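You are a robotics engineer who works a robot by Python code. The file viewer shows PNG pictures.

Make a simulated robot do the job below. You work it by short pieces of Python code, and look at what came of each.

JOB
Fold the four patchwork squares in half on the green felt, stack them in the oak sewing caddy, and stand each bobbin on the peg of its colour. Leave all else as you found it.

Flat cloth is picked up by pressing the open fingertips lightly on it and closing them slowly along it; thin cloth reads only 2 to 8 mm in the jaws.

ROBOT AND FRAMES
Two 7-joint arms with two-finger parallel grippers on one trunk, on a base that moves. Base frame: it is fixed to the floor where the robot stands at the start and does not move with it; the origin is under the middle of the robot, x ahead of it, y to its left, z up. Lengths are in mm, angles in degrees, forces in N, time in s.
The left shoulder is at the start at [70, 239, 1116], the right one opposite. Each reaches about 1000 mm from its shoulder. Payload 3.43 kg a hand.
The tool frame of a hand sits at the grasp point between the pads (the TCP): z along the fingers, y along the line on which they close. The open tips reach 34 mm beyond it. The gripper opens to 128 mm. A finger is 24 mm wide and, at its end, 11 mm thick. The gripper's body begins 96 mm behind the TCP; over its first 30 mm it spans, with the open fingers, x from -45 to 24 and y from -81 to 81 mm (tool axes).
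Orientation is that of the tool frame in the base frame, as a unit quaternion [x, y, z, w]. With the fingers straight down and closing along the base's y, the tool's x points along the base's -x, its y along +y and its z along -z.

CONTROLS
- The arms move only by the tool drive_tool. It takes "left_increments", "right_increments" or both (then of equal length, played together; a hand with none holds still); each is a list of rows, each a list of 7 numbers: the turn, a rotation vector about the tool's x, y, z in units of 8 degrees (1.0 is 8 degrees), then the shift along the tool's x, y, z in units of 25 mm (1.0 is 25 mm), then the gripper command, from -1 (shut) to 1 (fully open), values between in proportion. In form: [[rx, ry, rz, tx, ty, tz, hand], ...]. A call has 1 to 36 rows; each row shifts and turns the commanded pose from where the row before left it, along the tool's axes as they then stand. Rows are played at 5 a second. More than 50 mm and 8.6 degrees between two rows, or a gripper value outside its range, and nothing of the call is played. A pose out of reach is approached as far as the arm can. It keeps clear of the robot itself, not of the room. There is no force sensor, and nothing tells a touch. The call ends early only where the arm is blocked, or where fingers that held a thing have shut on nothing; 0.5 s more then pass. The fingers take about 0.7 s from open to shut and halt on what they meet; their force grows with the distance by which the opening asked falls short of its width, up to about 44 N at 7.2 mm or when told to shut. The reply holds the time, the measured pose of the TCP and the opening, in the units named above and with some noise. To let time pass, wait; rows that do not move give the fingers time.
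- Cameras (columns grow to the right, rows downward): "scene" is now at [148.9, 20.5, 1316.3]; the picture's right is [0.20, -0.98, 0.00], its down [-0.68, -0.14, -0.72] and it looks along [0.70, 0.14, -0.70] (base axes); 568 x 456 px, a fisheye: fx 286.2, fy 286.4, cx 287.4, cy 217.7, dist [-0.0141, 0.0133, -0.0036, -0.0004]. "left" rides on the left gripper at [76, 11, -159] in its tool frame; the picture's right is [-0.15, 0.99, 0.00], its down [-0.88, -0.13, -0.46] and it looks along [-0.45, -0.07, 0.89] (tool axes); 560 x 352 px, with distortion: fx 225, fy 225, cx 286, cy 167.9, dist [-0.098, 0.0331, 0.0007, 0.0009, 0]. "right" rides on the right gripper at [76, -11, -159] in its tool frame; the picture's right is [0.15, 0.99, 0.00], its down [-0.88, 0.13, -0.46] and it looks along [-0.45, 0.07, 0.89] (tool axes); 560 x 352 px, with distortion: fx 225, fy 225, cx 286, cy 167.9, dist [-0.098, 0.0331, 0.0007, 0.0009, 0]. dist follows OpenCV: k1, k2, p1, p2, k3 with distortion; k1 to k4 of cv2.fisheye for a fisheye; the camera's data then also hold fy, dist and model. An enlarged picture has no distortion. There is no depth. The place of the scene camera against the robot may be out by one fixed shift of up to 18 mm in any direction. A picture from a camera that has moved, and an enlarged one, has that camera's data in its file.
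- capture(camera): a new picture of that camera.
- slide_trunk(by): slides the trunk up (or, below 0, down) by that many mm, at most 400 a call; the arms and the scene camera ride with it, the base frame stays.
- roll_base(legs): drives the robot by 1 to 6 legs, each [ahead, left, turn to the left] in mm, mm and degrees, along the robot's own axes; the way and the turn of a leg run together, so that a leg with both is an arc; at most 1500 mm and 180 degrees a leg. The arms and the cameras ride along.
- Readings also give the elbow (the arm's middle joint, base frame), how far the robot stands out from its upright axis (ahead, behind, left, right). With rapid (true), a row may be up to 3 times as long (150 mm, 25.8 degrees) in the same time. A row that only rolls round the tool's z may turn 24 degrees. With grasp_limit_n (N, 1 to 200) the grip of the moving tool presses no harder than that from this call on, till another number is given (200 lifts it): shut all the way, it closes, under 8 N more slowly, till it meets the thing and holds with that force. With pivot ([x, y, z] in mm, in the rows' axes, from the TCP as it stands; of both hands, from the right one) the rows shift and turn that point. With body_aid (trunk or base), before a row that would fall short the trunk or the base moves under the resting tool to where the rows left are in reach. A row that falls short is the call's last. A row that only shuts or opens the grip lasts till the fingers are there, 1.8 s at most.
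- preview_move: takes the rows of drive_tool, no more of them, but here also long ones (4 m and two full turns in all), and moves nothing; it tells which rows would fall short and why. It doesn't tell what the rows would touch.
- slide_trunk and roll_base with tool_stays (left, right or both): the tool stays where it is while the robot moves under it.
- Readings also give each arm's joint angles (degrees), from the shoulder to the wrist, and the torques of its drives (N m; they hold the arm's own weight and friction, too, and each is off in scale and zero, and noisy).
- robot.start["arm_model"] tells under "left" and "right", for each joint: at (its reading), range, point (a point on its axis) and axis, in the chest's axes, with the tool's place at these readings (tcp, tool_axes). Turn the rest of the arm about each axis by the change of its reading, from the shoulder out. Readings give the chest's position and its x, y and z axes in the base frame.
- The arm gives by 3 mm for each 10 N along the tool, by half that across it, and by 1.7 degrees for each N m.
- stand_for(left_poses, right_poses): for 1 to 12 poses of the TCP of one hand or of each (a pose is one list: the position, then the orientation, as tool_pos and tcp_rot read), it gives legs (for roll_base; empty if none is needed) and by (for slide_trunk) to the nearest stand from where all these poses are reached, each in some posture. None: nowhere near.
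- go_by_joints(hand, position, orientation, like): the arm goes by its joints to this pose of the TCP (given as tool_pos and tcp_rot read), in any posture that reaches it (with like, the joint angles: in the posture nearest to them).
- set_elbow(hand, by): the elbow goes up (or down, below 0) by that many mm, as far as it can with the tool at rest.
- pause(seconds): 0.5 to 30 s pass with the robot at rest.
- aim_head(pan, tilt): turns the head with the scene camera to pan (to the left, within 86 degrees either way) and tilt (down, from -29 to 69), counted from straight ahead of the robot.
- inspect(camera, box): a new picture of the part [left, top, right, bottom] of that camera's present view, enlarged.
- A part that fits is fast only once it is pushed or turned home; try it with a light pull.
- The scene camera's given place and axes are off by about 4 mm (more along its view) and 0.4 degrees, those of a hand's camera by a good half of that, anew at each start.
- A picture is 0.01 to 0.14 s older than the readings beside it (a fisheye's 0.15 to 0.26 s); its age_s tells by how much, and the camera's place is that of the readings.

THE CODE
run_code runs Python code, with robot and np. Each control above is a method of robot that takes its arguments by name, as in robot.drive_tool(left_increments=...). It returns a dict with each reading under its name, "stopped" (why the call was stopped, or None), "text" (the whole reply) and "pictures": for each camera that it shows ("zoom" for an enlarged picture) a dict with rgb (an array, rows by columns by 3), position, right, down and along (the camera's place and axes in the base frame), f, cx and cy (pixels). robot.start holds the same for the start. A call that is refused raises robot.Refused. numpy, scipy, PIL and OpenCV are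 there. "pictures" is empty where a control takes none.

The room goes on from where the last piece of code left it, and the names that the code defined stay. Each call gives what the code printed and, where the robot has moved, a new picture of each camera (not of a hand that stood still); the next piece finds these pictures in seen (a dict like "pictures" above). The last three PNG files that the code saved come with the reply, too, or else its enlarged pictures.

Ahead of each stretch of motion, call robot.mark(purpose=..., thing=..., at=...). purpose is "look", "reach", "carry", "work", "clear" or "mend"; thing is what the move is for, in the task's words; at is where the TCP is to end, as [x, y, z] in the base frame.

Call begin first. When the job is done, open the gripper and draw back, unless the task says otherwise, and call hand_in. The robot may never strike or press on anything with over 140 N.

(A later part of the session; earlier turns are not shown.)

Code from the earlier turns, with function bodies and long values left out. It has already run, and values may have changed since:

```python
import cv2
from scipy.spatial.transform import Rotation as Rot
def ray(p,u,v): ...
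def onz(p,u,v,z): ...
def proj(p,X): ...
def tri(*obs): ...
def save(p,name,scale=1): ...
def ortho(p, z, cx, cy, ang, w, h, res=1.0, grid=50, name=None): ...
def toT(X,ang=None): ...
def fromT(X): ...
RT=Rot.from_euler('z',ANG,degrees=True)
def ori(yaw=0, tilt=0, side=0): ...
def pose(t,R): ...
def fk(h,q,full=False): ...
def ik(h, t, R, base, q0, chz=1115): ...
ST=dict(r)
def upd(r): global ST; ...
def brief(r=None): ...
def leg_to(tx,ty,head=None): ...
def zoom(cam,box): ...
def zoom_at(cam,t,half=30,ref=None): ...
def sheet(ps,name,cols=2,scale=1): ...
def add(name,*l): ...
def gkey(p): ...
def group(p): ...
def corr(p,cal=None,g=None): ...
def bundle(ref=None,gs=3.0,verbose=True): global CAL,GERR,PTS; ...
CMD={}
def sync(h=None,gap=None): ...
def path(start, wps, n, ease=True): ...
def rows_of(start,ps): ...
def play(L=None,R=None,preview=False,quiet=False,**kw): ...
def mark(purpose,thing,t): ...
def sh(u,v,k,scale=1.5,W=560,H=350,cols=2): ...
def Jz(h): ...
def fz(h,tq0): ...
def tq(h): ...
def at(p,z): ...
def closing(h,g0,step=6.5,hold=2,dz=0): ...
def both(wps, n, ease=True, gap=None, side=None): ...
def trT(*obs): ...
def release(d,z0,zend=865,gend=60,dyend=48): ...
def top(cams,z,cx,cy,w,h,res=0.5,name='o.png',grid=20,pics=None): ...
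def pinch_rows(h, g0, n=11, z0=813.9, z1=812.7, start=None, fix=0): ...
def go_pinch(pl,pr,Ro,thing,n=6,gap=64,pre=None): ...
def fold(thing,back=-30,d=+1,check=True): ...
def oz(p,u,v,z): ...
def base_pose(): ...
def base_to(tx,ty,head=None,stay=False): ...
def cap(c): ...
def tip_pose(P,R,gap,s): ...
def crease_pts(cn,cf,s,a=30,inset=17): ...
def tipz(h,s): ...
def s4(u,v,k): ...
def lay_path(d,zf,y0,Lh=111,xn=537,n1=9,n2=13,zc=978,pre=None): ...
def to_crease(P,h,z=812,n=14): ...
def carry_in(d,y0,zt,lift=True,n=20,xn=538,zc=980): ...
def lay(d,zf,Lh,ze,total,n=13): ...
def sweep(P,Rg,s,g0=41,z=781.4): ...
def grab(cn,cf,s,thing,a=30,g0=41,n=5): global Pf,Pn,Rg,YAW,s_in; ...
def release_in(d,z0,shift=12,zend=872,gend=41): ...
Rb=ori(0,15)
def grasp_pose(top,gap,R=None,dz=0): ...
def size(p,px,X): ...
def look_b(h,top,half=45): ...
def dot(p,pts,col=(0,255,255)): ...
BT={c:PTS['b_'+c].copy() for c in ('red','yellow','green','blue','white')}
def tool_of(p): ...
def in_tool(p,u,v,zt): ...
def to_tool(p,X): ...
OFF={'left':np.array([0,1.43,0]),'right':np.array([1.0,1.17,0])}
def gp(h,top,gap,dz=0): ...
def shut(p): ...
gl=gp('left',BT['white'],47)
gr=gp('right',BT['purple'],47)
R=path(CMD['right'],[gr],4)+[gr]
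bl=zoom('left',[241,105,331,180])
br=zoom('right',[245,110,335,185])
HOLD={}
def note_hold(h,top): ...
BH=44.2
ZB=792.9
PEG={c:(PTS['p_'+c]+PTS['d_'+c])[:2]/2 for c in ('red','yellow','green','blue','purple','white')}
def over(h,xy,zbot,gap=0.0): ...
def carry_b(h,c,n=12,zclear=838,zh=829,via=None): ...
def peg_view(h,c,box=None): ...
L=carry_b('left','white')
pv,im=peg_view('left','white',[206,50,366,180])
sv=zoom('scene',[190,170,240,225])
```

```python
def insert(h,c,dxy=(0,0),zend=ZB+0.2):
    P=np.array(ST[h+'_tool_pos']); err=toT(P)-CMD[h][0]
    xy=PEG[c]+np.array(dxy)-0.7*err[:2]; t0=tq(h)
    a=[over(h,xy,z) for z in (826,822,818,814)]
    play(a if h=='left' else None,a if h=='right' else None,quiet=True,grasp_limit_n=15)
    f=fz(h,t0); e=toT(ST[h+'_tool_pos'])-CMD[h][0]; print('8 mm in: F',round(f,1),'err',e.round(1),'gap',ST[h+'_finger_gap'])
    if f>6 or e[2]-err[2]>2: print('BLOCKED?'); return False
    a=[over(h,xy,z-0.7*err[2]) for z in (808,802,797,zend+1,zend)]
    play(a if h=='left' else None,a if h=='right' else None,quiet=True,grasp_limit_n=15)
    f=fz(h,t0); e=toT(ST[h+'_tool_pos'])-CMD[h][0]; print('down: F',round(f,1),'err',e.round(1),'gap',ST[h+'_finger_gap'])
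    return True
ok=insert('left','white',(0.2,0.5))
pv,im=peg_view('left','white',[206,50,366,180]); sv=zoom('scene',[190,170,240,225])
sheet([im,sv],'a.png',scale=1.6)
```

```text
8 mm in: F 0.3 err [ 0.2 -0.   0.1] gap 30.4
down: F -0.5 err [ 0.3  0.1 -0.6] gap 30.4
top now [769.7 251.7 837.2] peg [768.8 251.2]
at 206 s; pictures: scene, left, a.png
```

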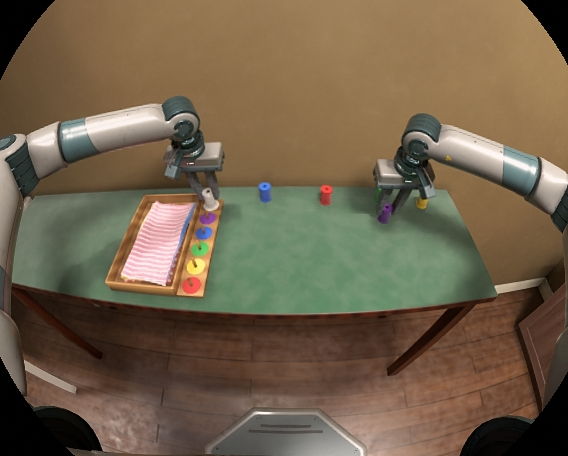

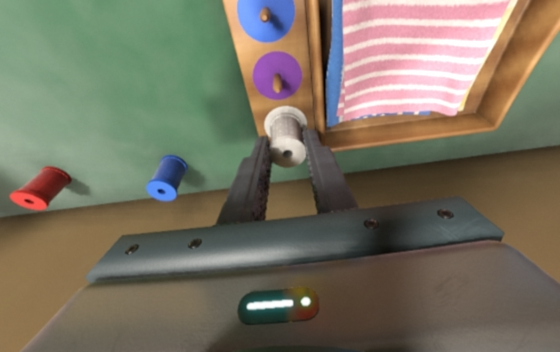

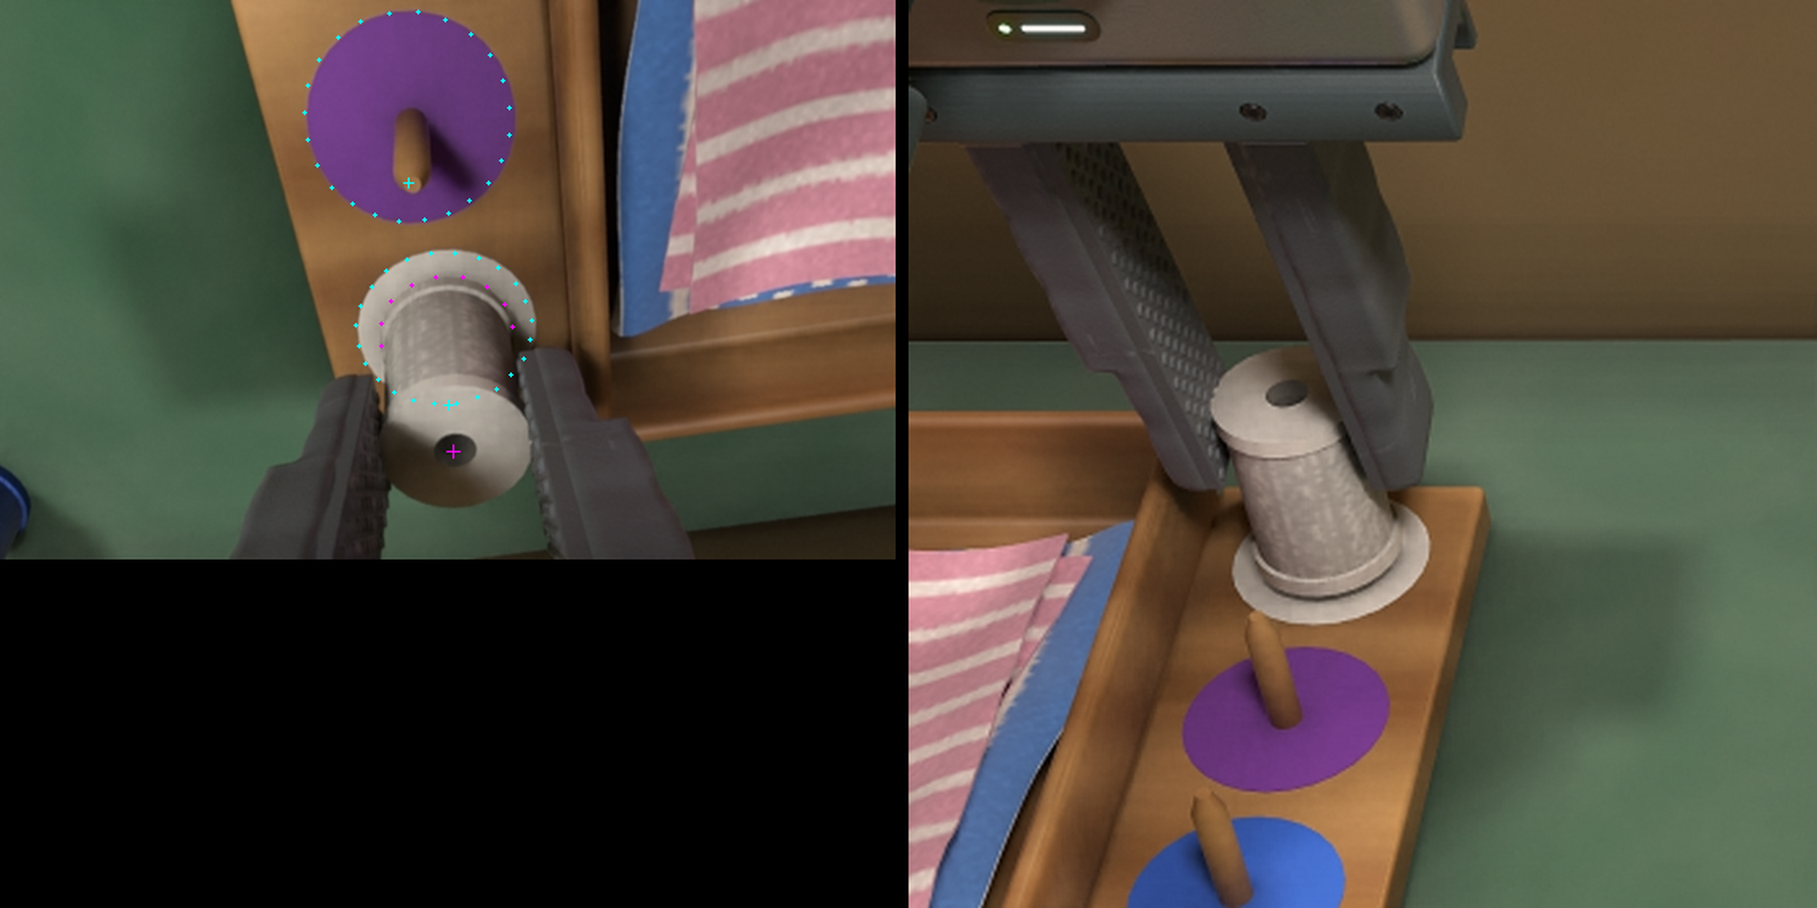

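```python
def let_go(h):
    t,R,_=CMD[h]
    return [(t+[0,0,-0.6],R,34.0),(t+[0,0,-0.6],R,40.0),(t+[0,0,3],R,40.0),(t+[0,0,14],R,41.0),(t+[0,0,30],R,44.0)]
def next_b(h,c,cprev,n=8):
    a=let_go(h); t=a[-1][0]; e=gp(h,BT[c],47,dz=30)
    mark('clear',cprev+' bobbin',t); play(a if h=='left' else None,a if h=='right' else None,quiet=True)
    d=e[0]-t; d[2]=0; u=d/np.linalg.norm(d)
    b=path(CMD[h],[(np.r_[(t+u*30)[:2],t[2]+4],Rb,47),(np.r_[(e[0]-u*30)[:2],e[0][2]+10],),e],n)
    mark('reach',c+' bobbin',gp(h,BT[c],47)[0]); play(b if h=='left' else None,b if h=='right' else None)
    return look_b(h,BT[c])
bl=next_b('left','blue','white',n=7); sv=zoom('scene',[190,170,290,235])
sheet([dot(bl,[BT['blue']]),sv],'a.png',scale=1.5)
```

```text
t 210.3 stopped None base [65.8 48.1] 23.8 chest z 1115.7
  left [803.7 106.  869.3] z [ 0.259 -0.004 -0.966] y [ 0.001  1.    -0.004] gap 47.4 q [94.2, 17.7, -99.4, 80.5, 81.5, -75.5, 64.9] tq [32.12, 1.58, 10.87, -2.43, -0.23, 0.22, 0.12]
  right [ 724.7 -208.7  839.8] z [ 0.257 -0.002 -0.966] y [ 0.004  1.    -0.001] gap 30.4 q [85.2, 46.1, -90.2, 104.2, -107.2, 79.6, -120.2] tq [34.93, 2.49, 7.05, 1.48, -0.29, -0.18, 0.08]
  err left [ 0.3  0.9 -0. ] 0.25
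at 210 s; pictures: scene, left, a.png
```

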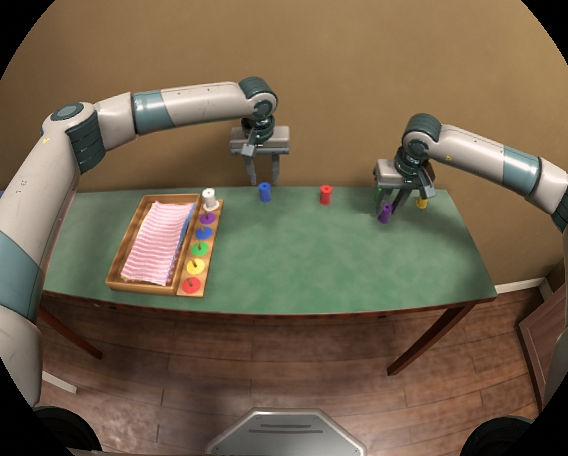

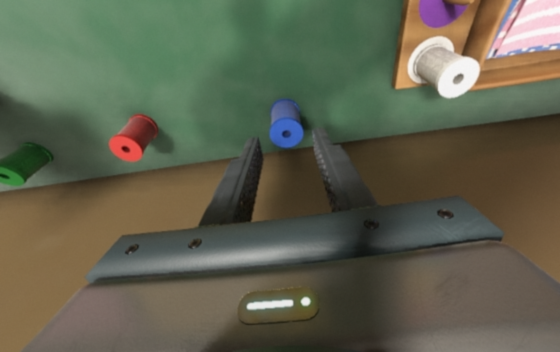

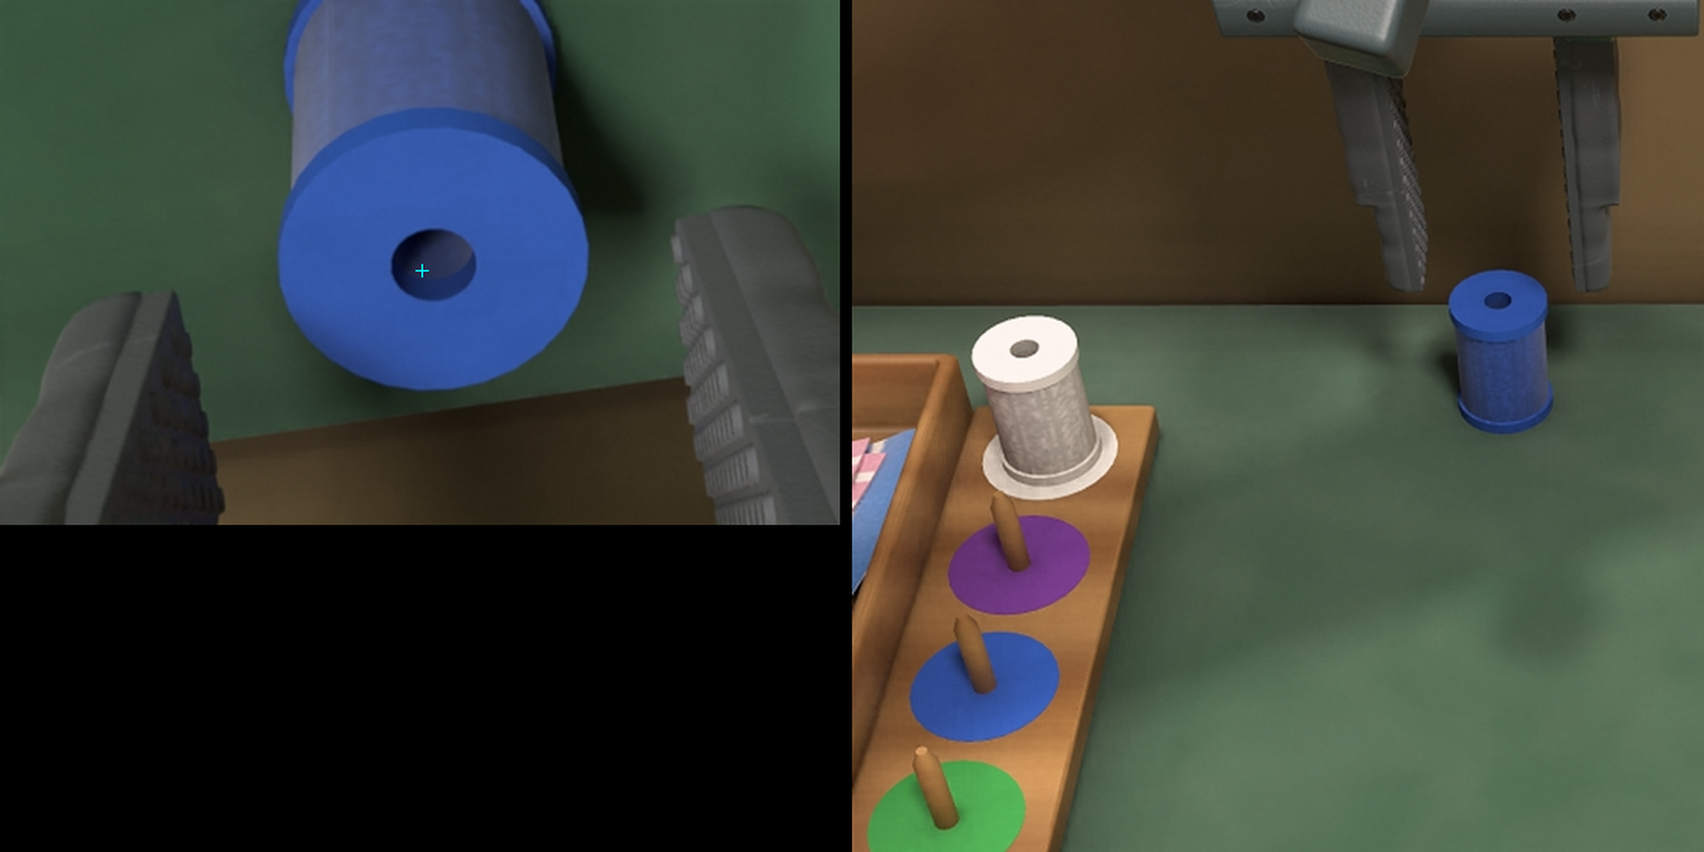

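```python
def pl(h,a,**k): return play(a if h=='left' else None,a if h=='right' else None,**k)
def take(h,c,p,uv,n=11,via=None):
    BT[c]=oz(p,*uv,823.5); print(c,BT[c])
    err=toT(ST[h+'_tool_pos'])-CMD[h][0]
    g=gp(h,BT[c]-[0.4*err[0],0.4*err[1],0],47)
    mark('reach',c+' bobbin',g[0]); pl(h,path(CMD[h],[(g[0],g[1],44)],4)+shut(g),quiet=True,grasp_limit_n=15)
    print('gap',ST[h+'_finger_gap'])
    hv=zoom(h,[241,105,331,180] if h=='left' else [245,110,335,185])
    if not 28<ST[h+'_finger_gap']<33: return hv,None,None
    note_hold(h,BT[c]); HOLD[h][1]=OFF[h][1]*0.5+0.5*HOLD[h][1]
    a=carry_b(h,c,n,via=via)
    mark('carry',c+' bobbin',over(h,PEG[c],ZB)[0]); pl(h,a,grasp_limit_n=15)
    pv,im=peg_view(h,c,[206,50,366,180] if h=='left' else [210,55,370,185])
    return hv,pv,im
hv,pv,im=take('left','blue',bl,sh(433.5,264.5,0),n=11)
sheet([im,hv],'a.png',scale=1.6)
```

```text
blue [808.7 107.7 823.5]
gap 30.4
left top in tool [-1.69  0.62 16.93]
t 216.0 stopped None base [65.8 48.1] 23.8 chest z 1114.4
  left [662.3 250.7 888.2] z [ 0.259 -0.    -0.966] y [ 0.  1. -0.] gap 30.4 q [99.3, 43.3, -101.7, 116.9, 78.8, -78.0, 75.2] tq [25.33, -0.38, 10.76, -1.95, -0.28, 0.08, 0.2]
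  right [ 724.6 -208.   839.8] z [ 0.255 -0.002 -0.967] y [ 0.002  1.    -0.001] gap 30.4 q [85.3, 46.1, -90.1, 104.1, -107.1, 79.7, -120.3] tq [35.71, 2.53, 7.4, 1.49, -0.33, -0.26, 0.06]
  err left [-0.8  0.7 -0.9] 0.04
top now [668.3 251.7 872.3] peg [669.1 251. ]
at 216 s; pictures: scene, left, a.png
```

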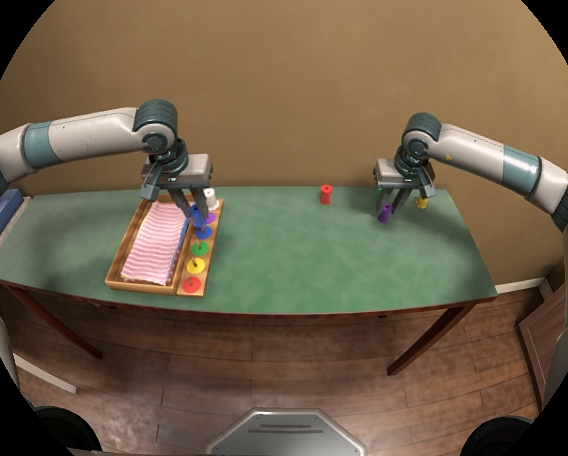

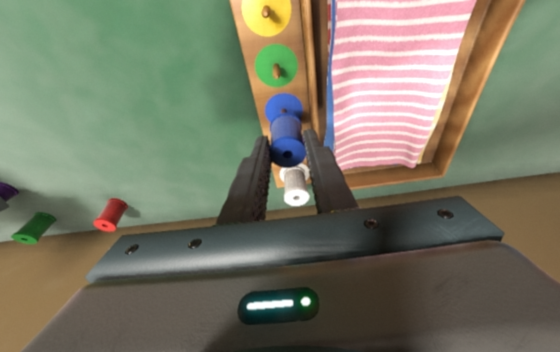

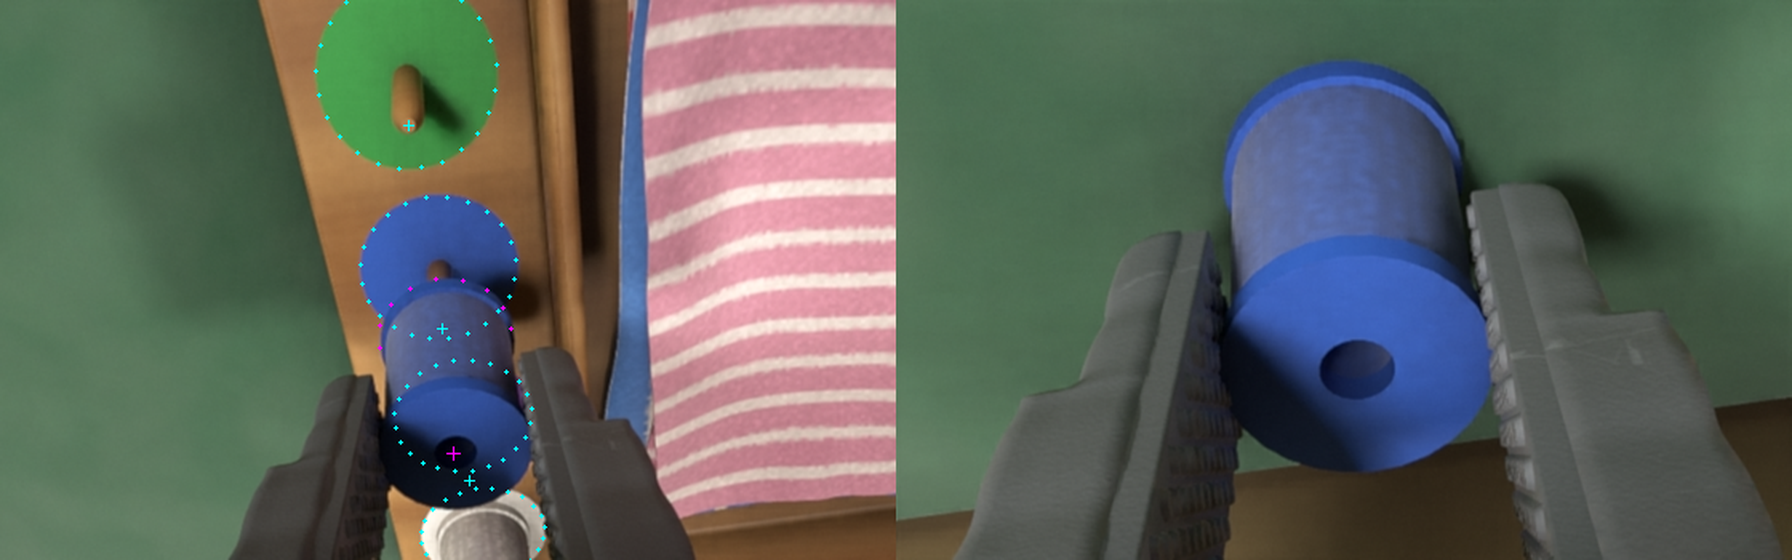

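```python
ok=insert('left','blue',(0,0),zend=ZB-0.3)
if ok:
    a=let_go('left'); mark('clear','blue bobbin',[590,490,960]); pl('left',a,quiet=True)
    L=path(CMD['left'],[([650,300,925],Rb,50),([590,490,960],Rb,60)],9)
    t=CMD['right'][0]; hi=over('right',PEG['purple'],846)[0]
    R=path(CMD['right'],[(t+[0,0,22],),(t+[0,16,52],),([t[0]-2,-120,hi[2]],),([hi[0],200,hi[2]],),([hi[0],hi[1]-8,hi[2]-4],),over('right',PEG['purple'],829)],18)
    print([p[0].round().tolist() for p in R])
    play(L,R,preview=True)
sv=zoom('scene',[170,170,260,260]); save(sv,'a.png',1.3)
```

```text
8 mm in: F 0.6 err [-0.4 -0.  -1.3] gap 30.4
down: F 0.3 err [-0.4  0.3 -1.2] gap 30.4
[[725.0, -209.0, 855.0], [725.0, -206.0, 875.0], [725.0, -191.0, 893.0], [725.0, -168.0, 901.0], [724.0, -135.0, 906.0], [723.0, -102.0, 906.0], [722.0, -68.0, 906.0], [720.0, -33.0, 906.0], [719.0, 3.0, 906.0], [717.0, 39.0, 906.0], [716.0, 74.0, 906.0], [715.0, 109.0, 906.0], [714.0, 141.0, 906.0], [713.0, 171.0, 906.0], [713.0, 199.0, 906.0], [713.0, 224.0, 905.0], [713.0, 242.0, 902.0], [713.0, 250.0, 889.0]]
every row is in reach
at 220 s; pictures: scene, left, a.png
```

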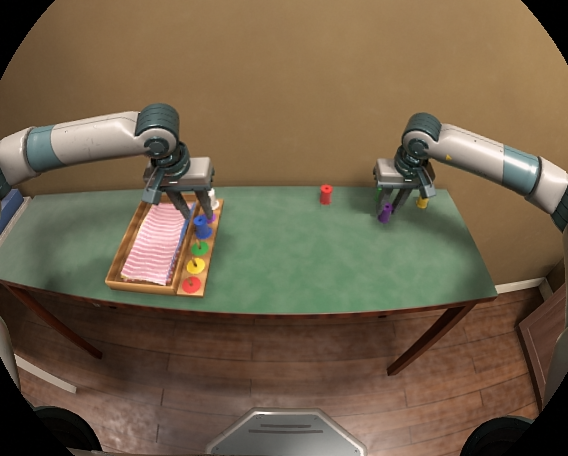

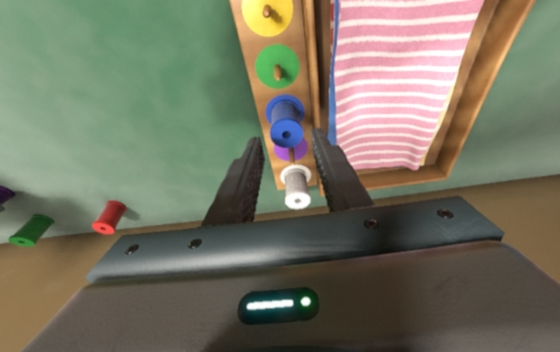

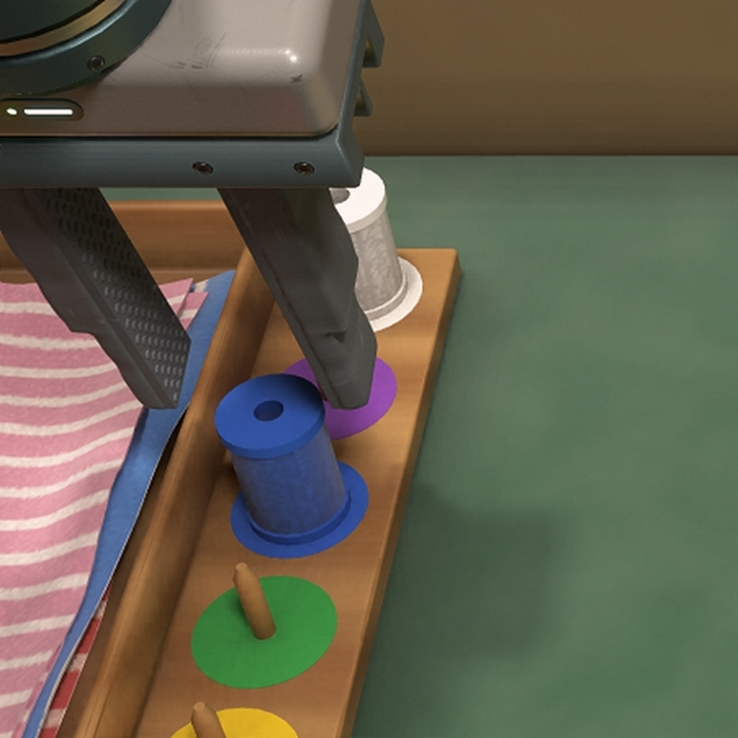

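```python
mark('carry','purple bobbin',over('right',PEG['purple'],ZB)[0]); play(L,R,grasp_limit_n=15)
pv,im=peg_view('right','purple',[210,55,370,185]); sv=zoom('scene',[180,175,240,245])
sheet([im,sv],'a.png',scale=1.6)
```

```text
t 225.1 stopped None base [65.8 48.1] 23.8 chest z 1116.2
  left [588.7 491.5 957. ] z [ 0.261 -0.002 -0.965] y [-0.004  1.    -0.003] gap 59.5 q [107.5, 76.8, -98.2, 120.9, 87.3, -84.5, 44.4] tq [15.7, -4.12, 10.29, -2.62, -0.15, 0.24, 0.17]
  right [713.8 250.  886.9] z [ 0.255 -0.004 -0.967] y [ 0.005  1.    -0.003] gap 30.4 q [90.0, -11.1, -89.8, 67.3, -104.8, 87.3, -101.1] tq [40.1, 1.76, 6.53, 1.13, -0.33, -0.25, 0.01]
  err left [-1.3  1.5 -3. ] 0.31
  err right [ 0.5  0.1 -2.6] 0.39
top now [719.2 251.1 870.6] peg [718.8 251.1]
at 225 s; pictures: scene, right, left, a.png
```

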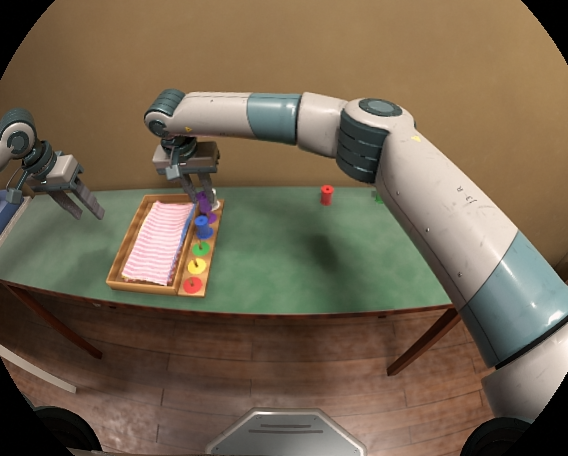

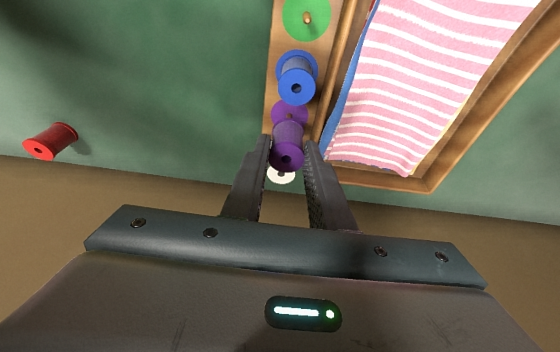

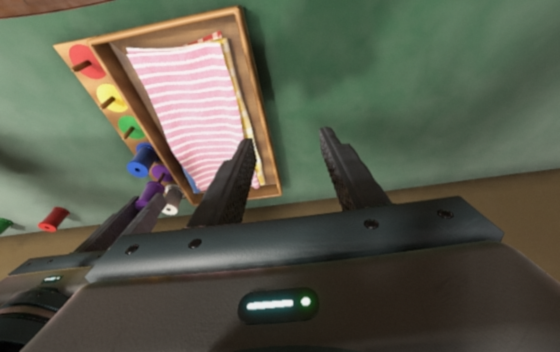

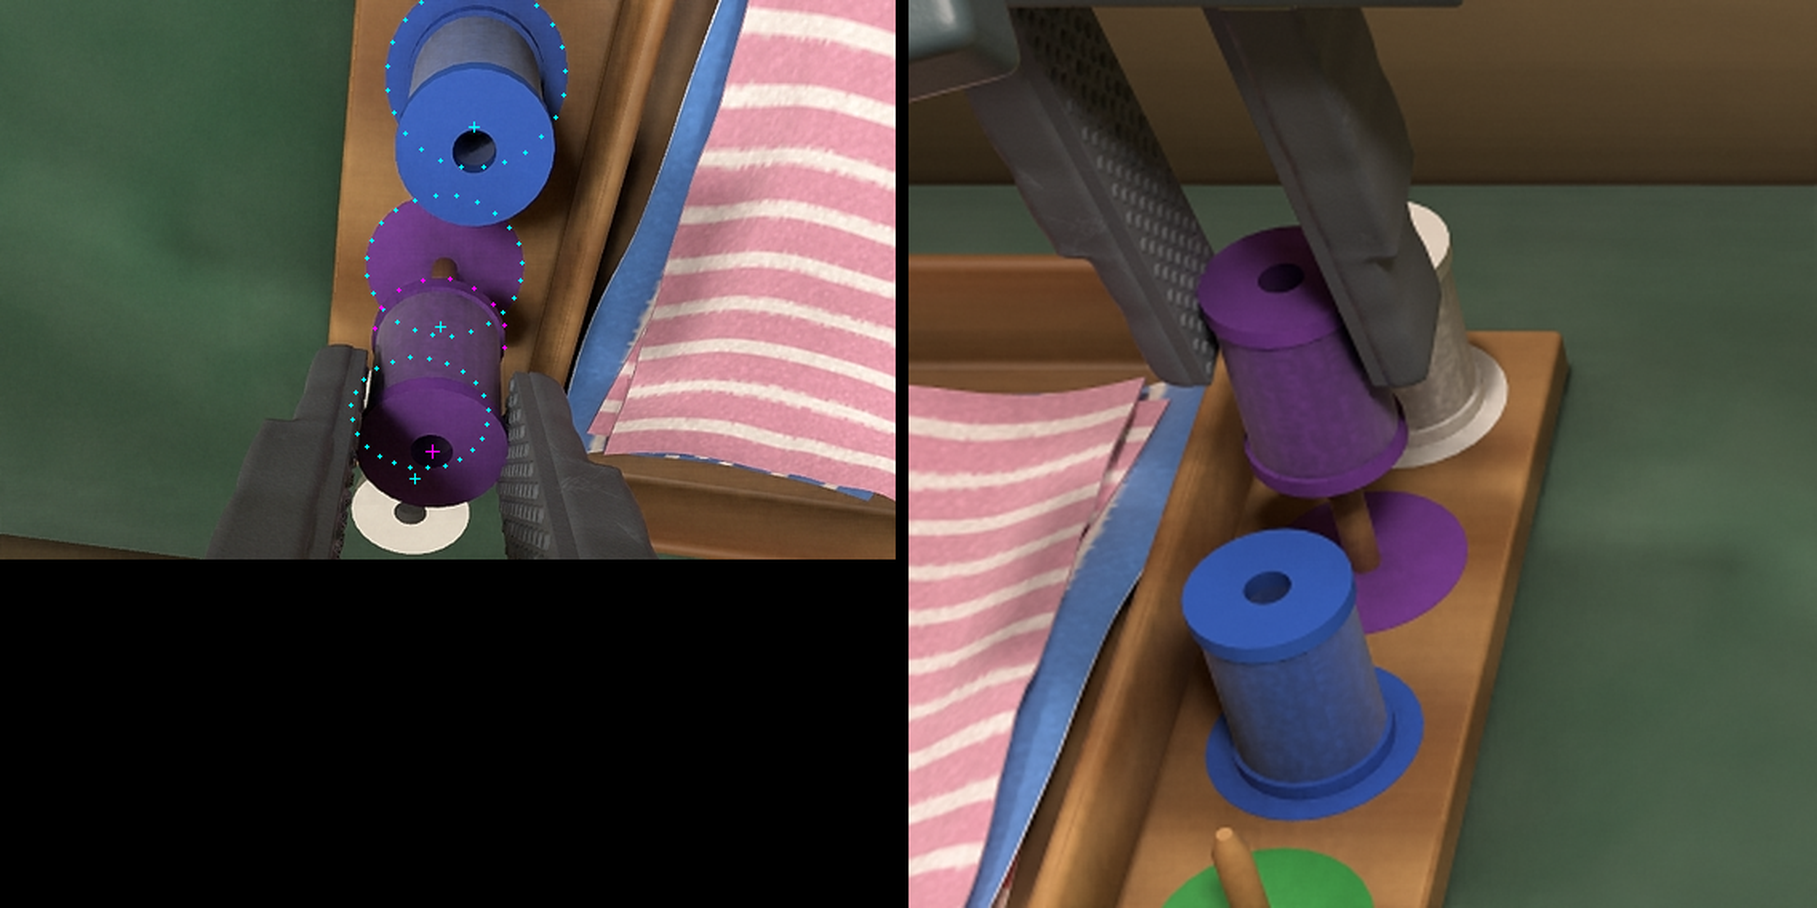

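```python
sync(); 
def insert(h,c,dxy=(0,0),zend=ZB-0.3):
    sync(h); xy=PEG[c]+np.array(dxy); t0=tq(h)
    z0=CMD[h][0][2]-over(h,xy,0)[0][2]
    pl(h,[over(h,xy,z) for z in np.linspace(z0,814,5)[1:]],quiet=True,grasp_limit_n=15)
    f=fz(h,t0); e=toT(ST[h+'_tool_pos'])-CMD[h][0]; print('8 mm in: F',round(f,1),'err',e.round(1),'gap',ST[h+'_finger_gap'])
    if f>6 or e[2]>2.2: print('BLOCKED?'); return False
    pl(h,[over(h,xy,z-0.7*e[2]) for z in (808,802,797,zend+1,zend)],quiet=True,grasp_limit_n=15)
    f=fz(h,t0); e2=toT(ST[h+'_tool_pos'])-CMD[h][0]; print('down: F',round(f,1),'err',e2.round(1),'gap',ST[h+'_finger_gap'])
    return f<8
ok=insert('right','purple')
pv,im=peg_view('right','purple',[210,55,370,185])
if ok:
    br=next_b('right','green','purple',n=14); sv=zoom('scene',[170,170,260,260])
    sheet([dot(br,[BT['green']]),im,sv],'a.png',scale=1.4)
else: save(im,'a.png',1.5)
```

```text
8 mm in: F 0.1 err [ 0.  -0.   0.2] gap 30.4
down: F -0.0 err [-0.2 -0.2 -0. ] gap 30.4
top now [718.7 250.9 836.6] peg [718.8 251.1]
t 232.4 stopped None base [65.8 48.1] 23.8 chest z 1114.5
  left [588.7 490.6 957.7] z [ 0.261 -0.002 -0.965] y [-0.004  1.    -0.003] gap 59.5 q [107.7, 76.9, -98.1, 120.7, 87.5, -84.6, 44.1] tq [15.59, -4.73, 10.09, -2.07, -0.22, 0.16, 0.24]
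  right [ 803.9 -217.1  870.8] z [ 0.259 -0.004 -0.966] y [-0.005  1.    -0.005] gap 47.0 q [88.1, 39.9, -88.9, 86.7, -102.8, 79.5, -132.6] tq [39.57, 1.99, 7.18, 0.86, -0.32, -0.35, 0.01]
  err right [ 0.8 -0.1  1.2] 0.42
at 232 s; pictures: scene, right, a.png
```

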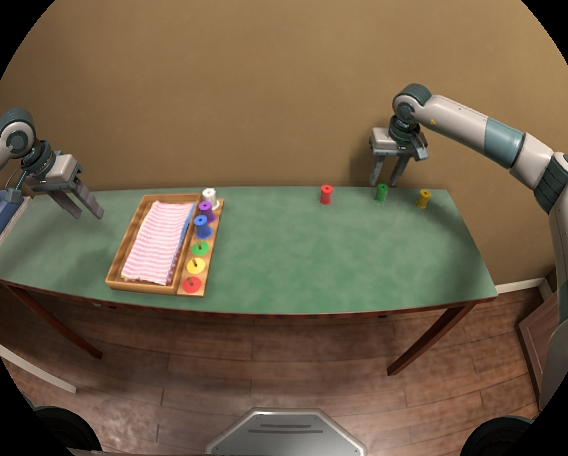

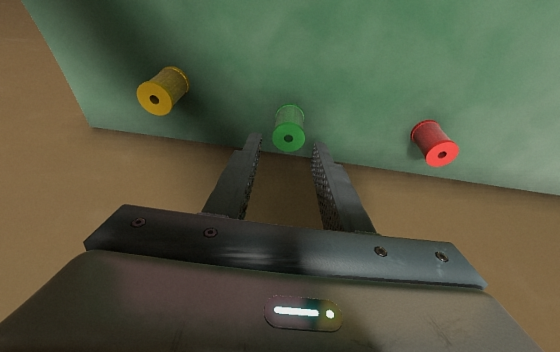

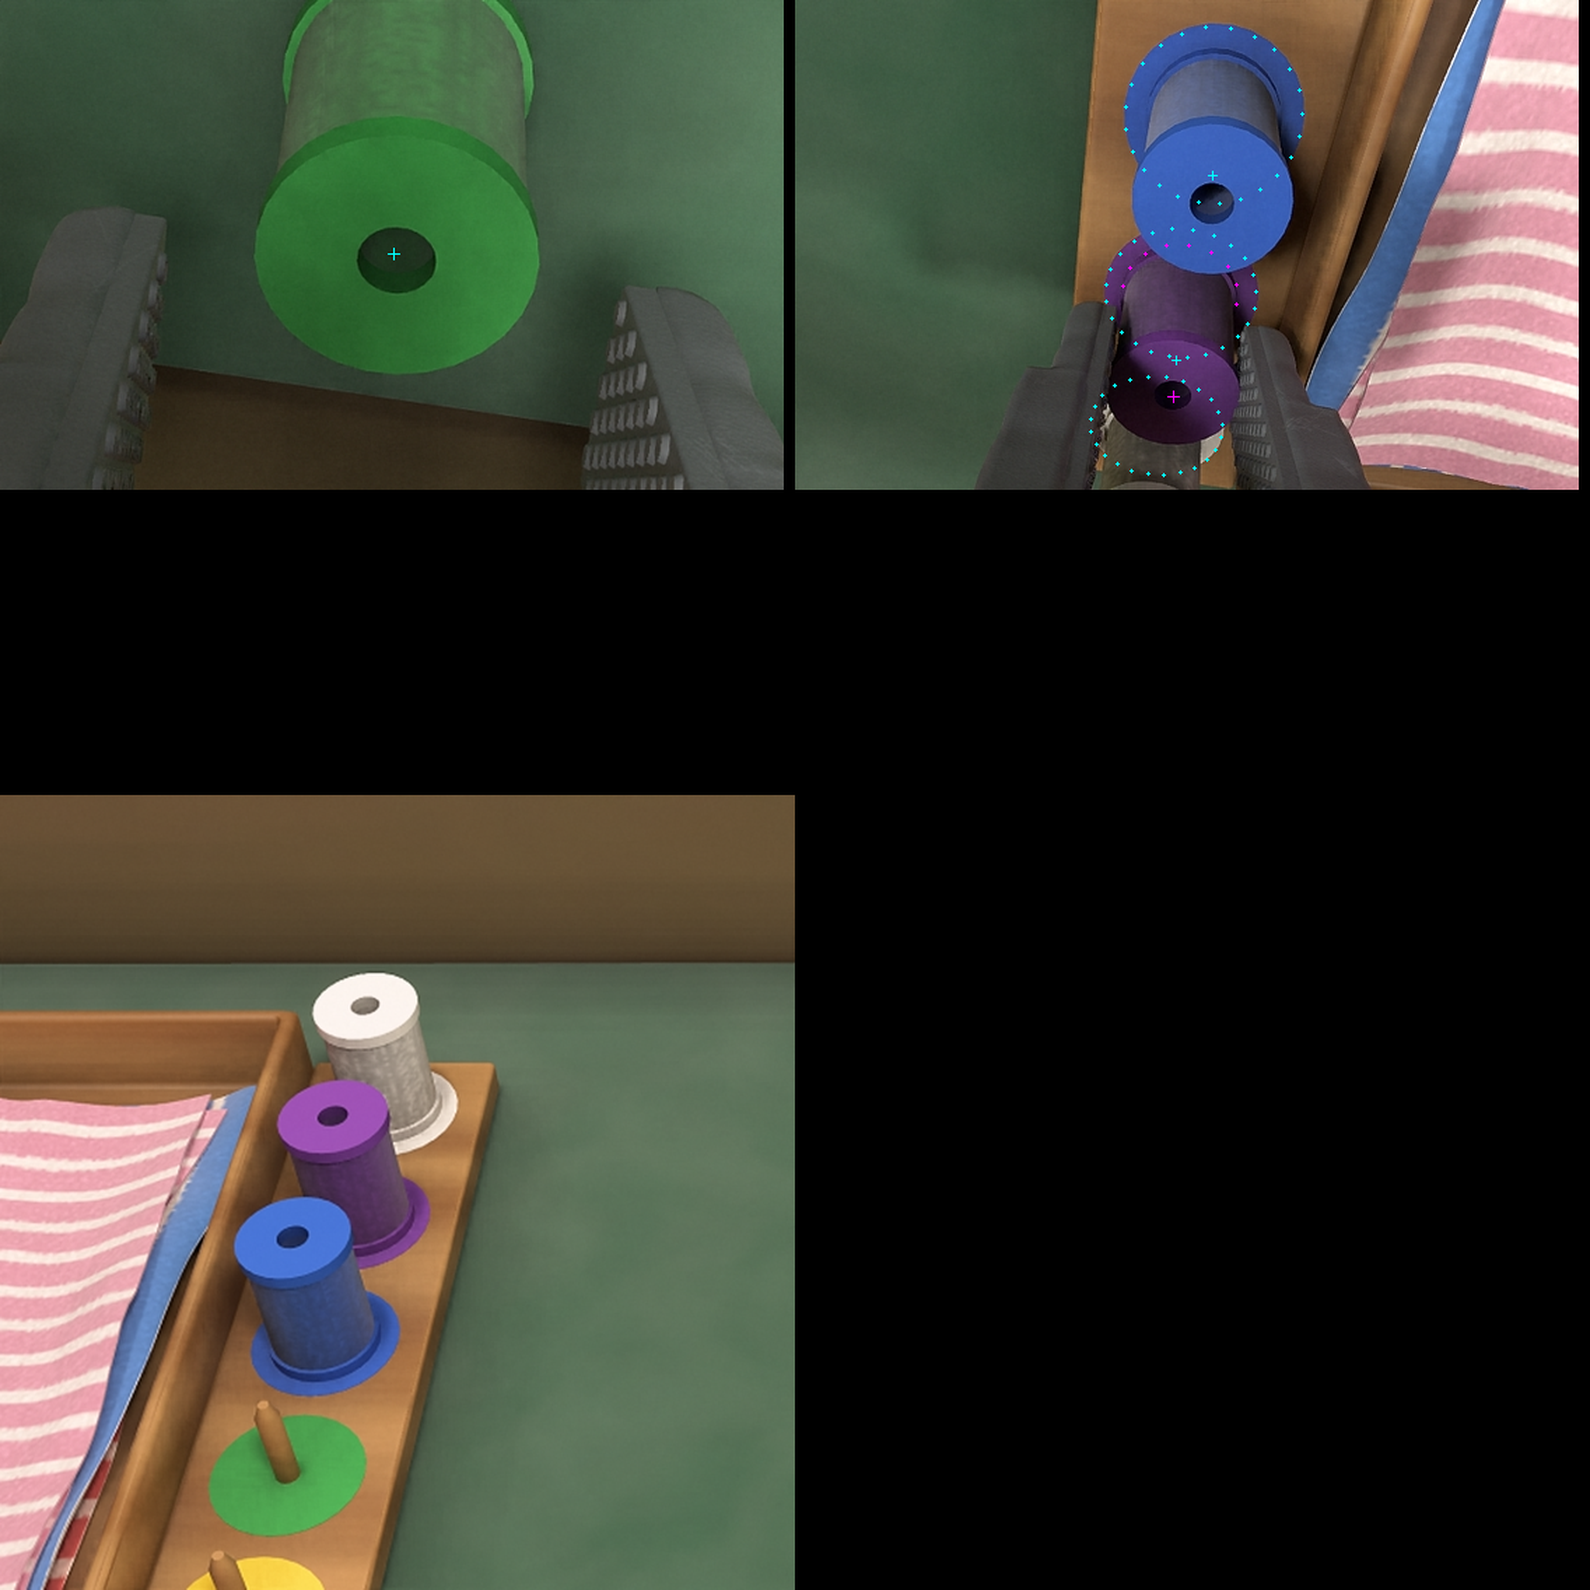

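```python
sync('right')
carry_b.__defaults__=(12,842,831,None)
hv,pv,im=take('right','green',br,s4(396.5,260,0),n=18)
sheet([im,hv],'a.png',scale=1.6)
```

```text
green [ 808.8 -215.4  823.5]
gap 30.1
right top in tool [-0.61  1.07 17.26]
t 239.0 stopped None base [65.8 48.1] 23.8 chest z 1114.5
  left [588.7 491.3 957.4] z [ 0.261 -0.002 -0.965] y [-0.004  1.    -0.003] gap 59.5 q [107.7, 76.7, -98.1, 120.8, 87.5, -84.8, 44.4] tq [16.33, -4.66, 10.33, -2.37, -0.19, 0.25, 0.19]
  right [615.4 250.9 892.5] z [ 0.26   0.001 -0.966] y [0.002 1.    0.002] gap 30.1 q [90.6, -9.0, -89.4, 87.1, -104.6, 92.0, -84.1] tq [36.71, 1.1, 7.11, 0.53, -0.42, -0.2, 0.08]
  err right [1.1 0.8 0.8] 0.17
top now [620.5 252.  876. ] peg [619.4 251.2]
at 239 s; pictures: scene, right, a.png
```

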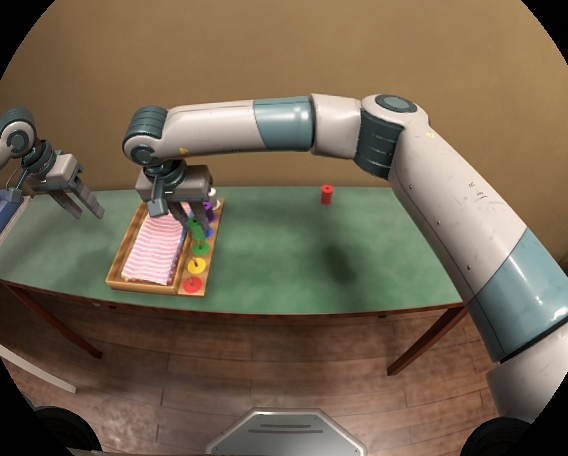

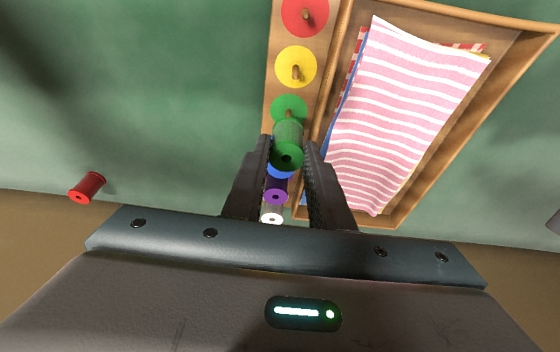

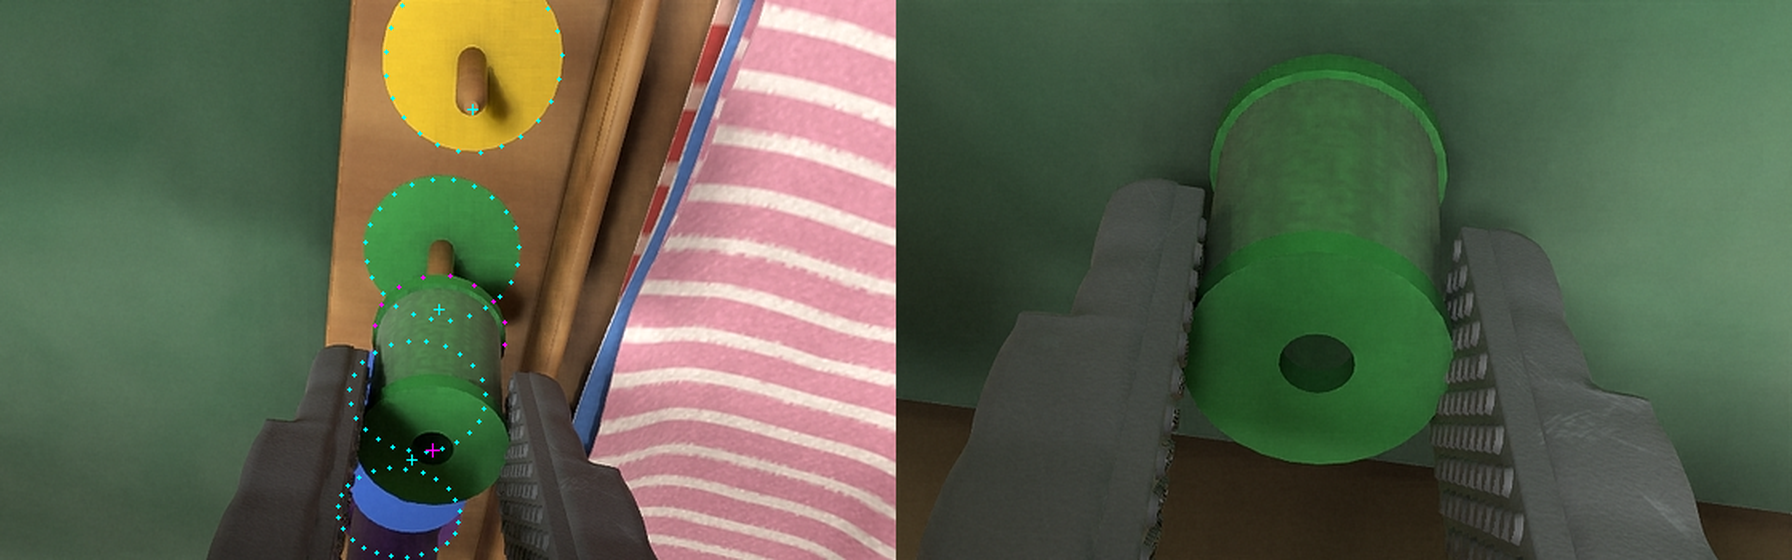

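```python
ok=insert('right','green')
pv,im=peg_view('right','green',[210,55,370,185])
if ok:
    br=next_b('right','yellow','green',n=18); sv=zoom('scene',[165,180,255,280])
    sheet([dot(br,[BT['yellow']]),im,sv],'a.png',scale=1.4)
else: save(im,'a.png',1.5)
```

```text
8 mm in: F 0.0 err [-0.2 -0.3 -0.3] gap 30.1
down: F -0.2 err [-0.3 -0.3  0.2] gap 30.1
top now [619.  250.9 837.2] peg [619.4 251.2]
t 247.9 stopped None base [65.8 48.1] 23.8 chest z 1114.5
  left [588.7 490.3 957.8] z [ 0.261 -0.003 -0.965] y [-0.001  1.    -0.003] gap 59.5 q [107.6, 76.9, -98.1, 120.7, 87.5, -84.6, 44.1] tq [15.18, -4.38, 10.68, -2.62, -0.19, 0.25, 0.21]
  right [ 782.2 -343.5  868.1] z [ 0.261 -0.003 -0.965] y [ 0.003  1.    -0.002] gap 47.0 q [87.3, 52.3, -88.3, 87.2, -100.6, 77.1, -144.0] tq [35.96, 1.56, 7.43, 1.23, -0.18, -0.27, 0.03]
  err right [-0.7  0.1 -1.5] 0.24
at 248 s; pictures: scene, right, a.png
```

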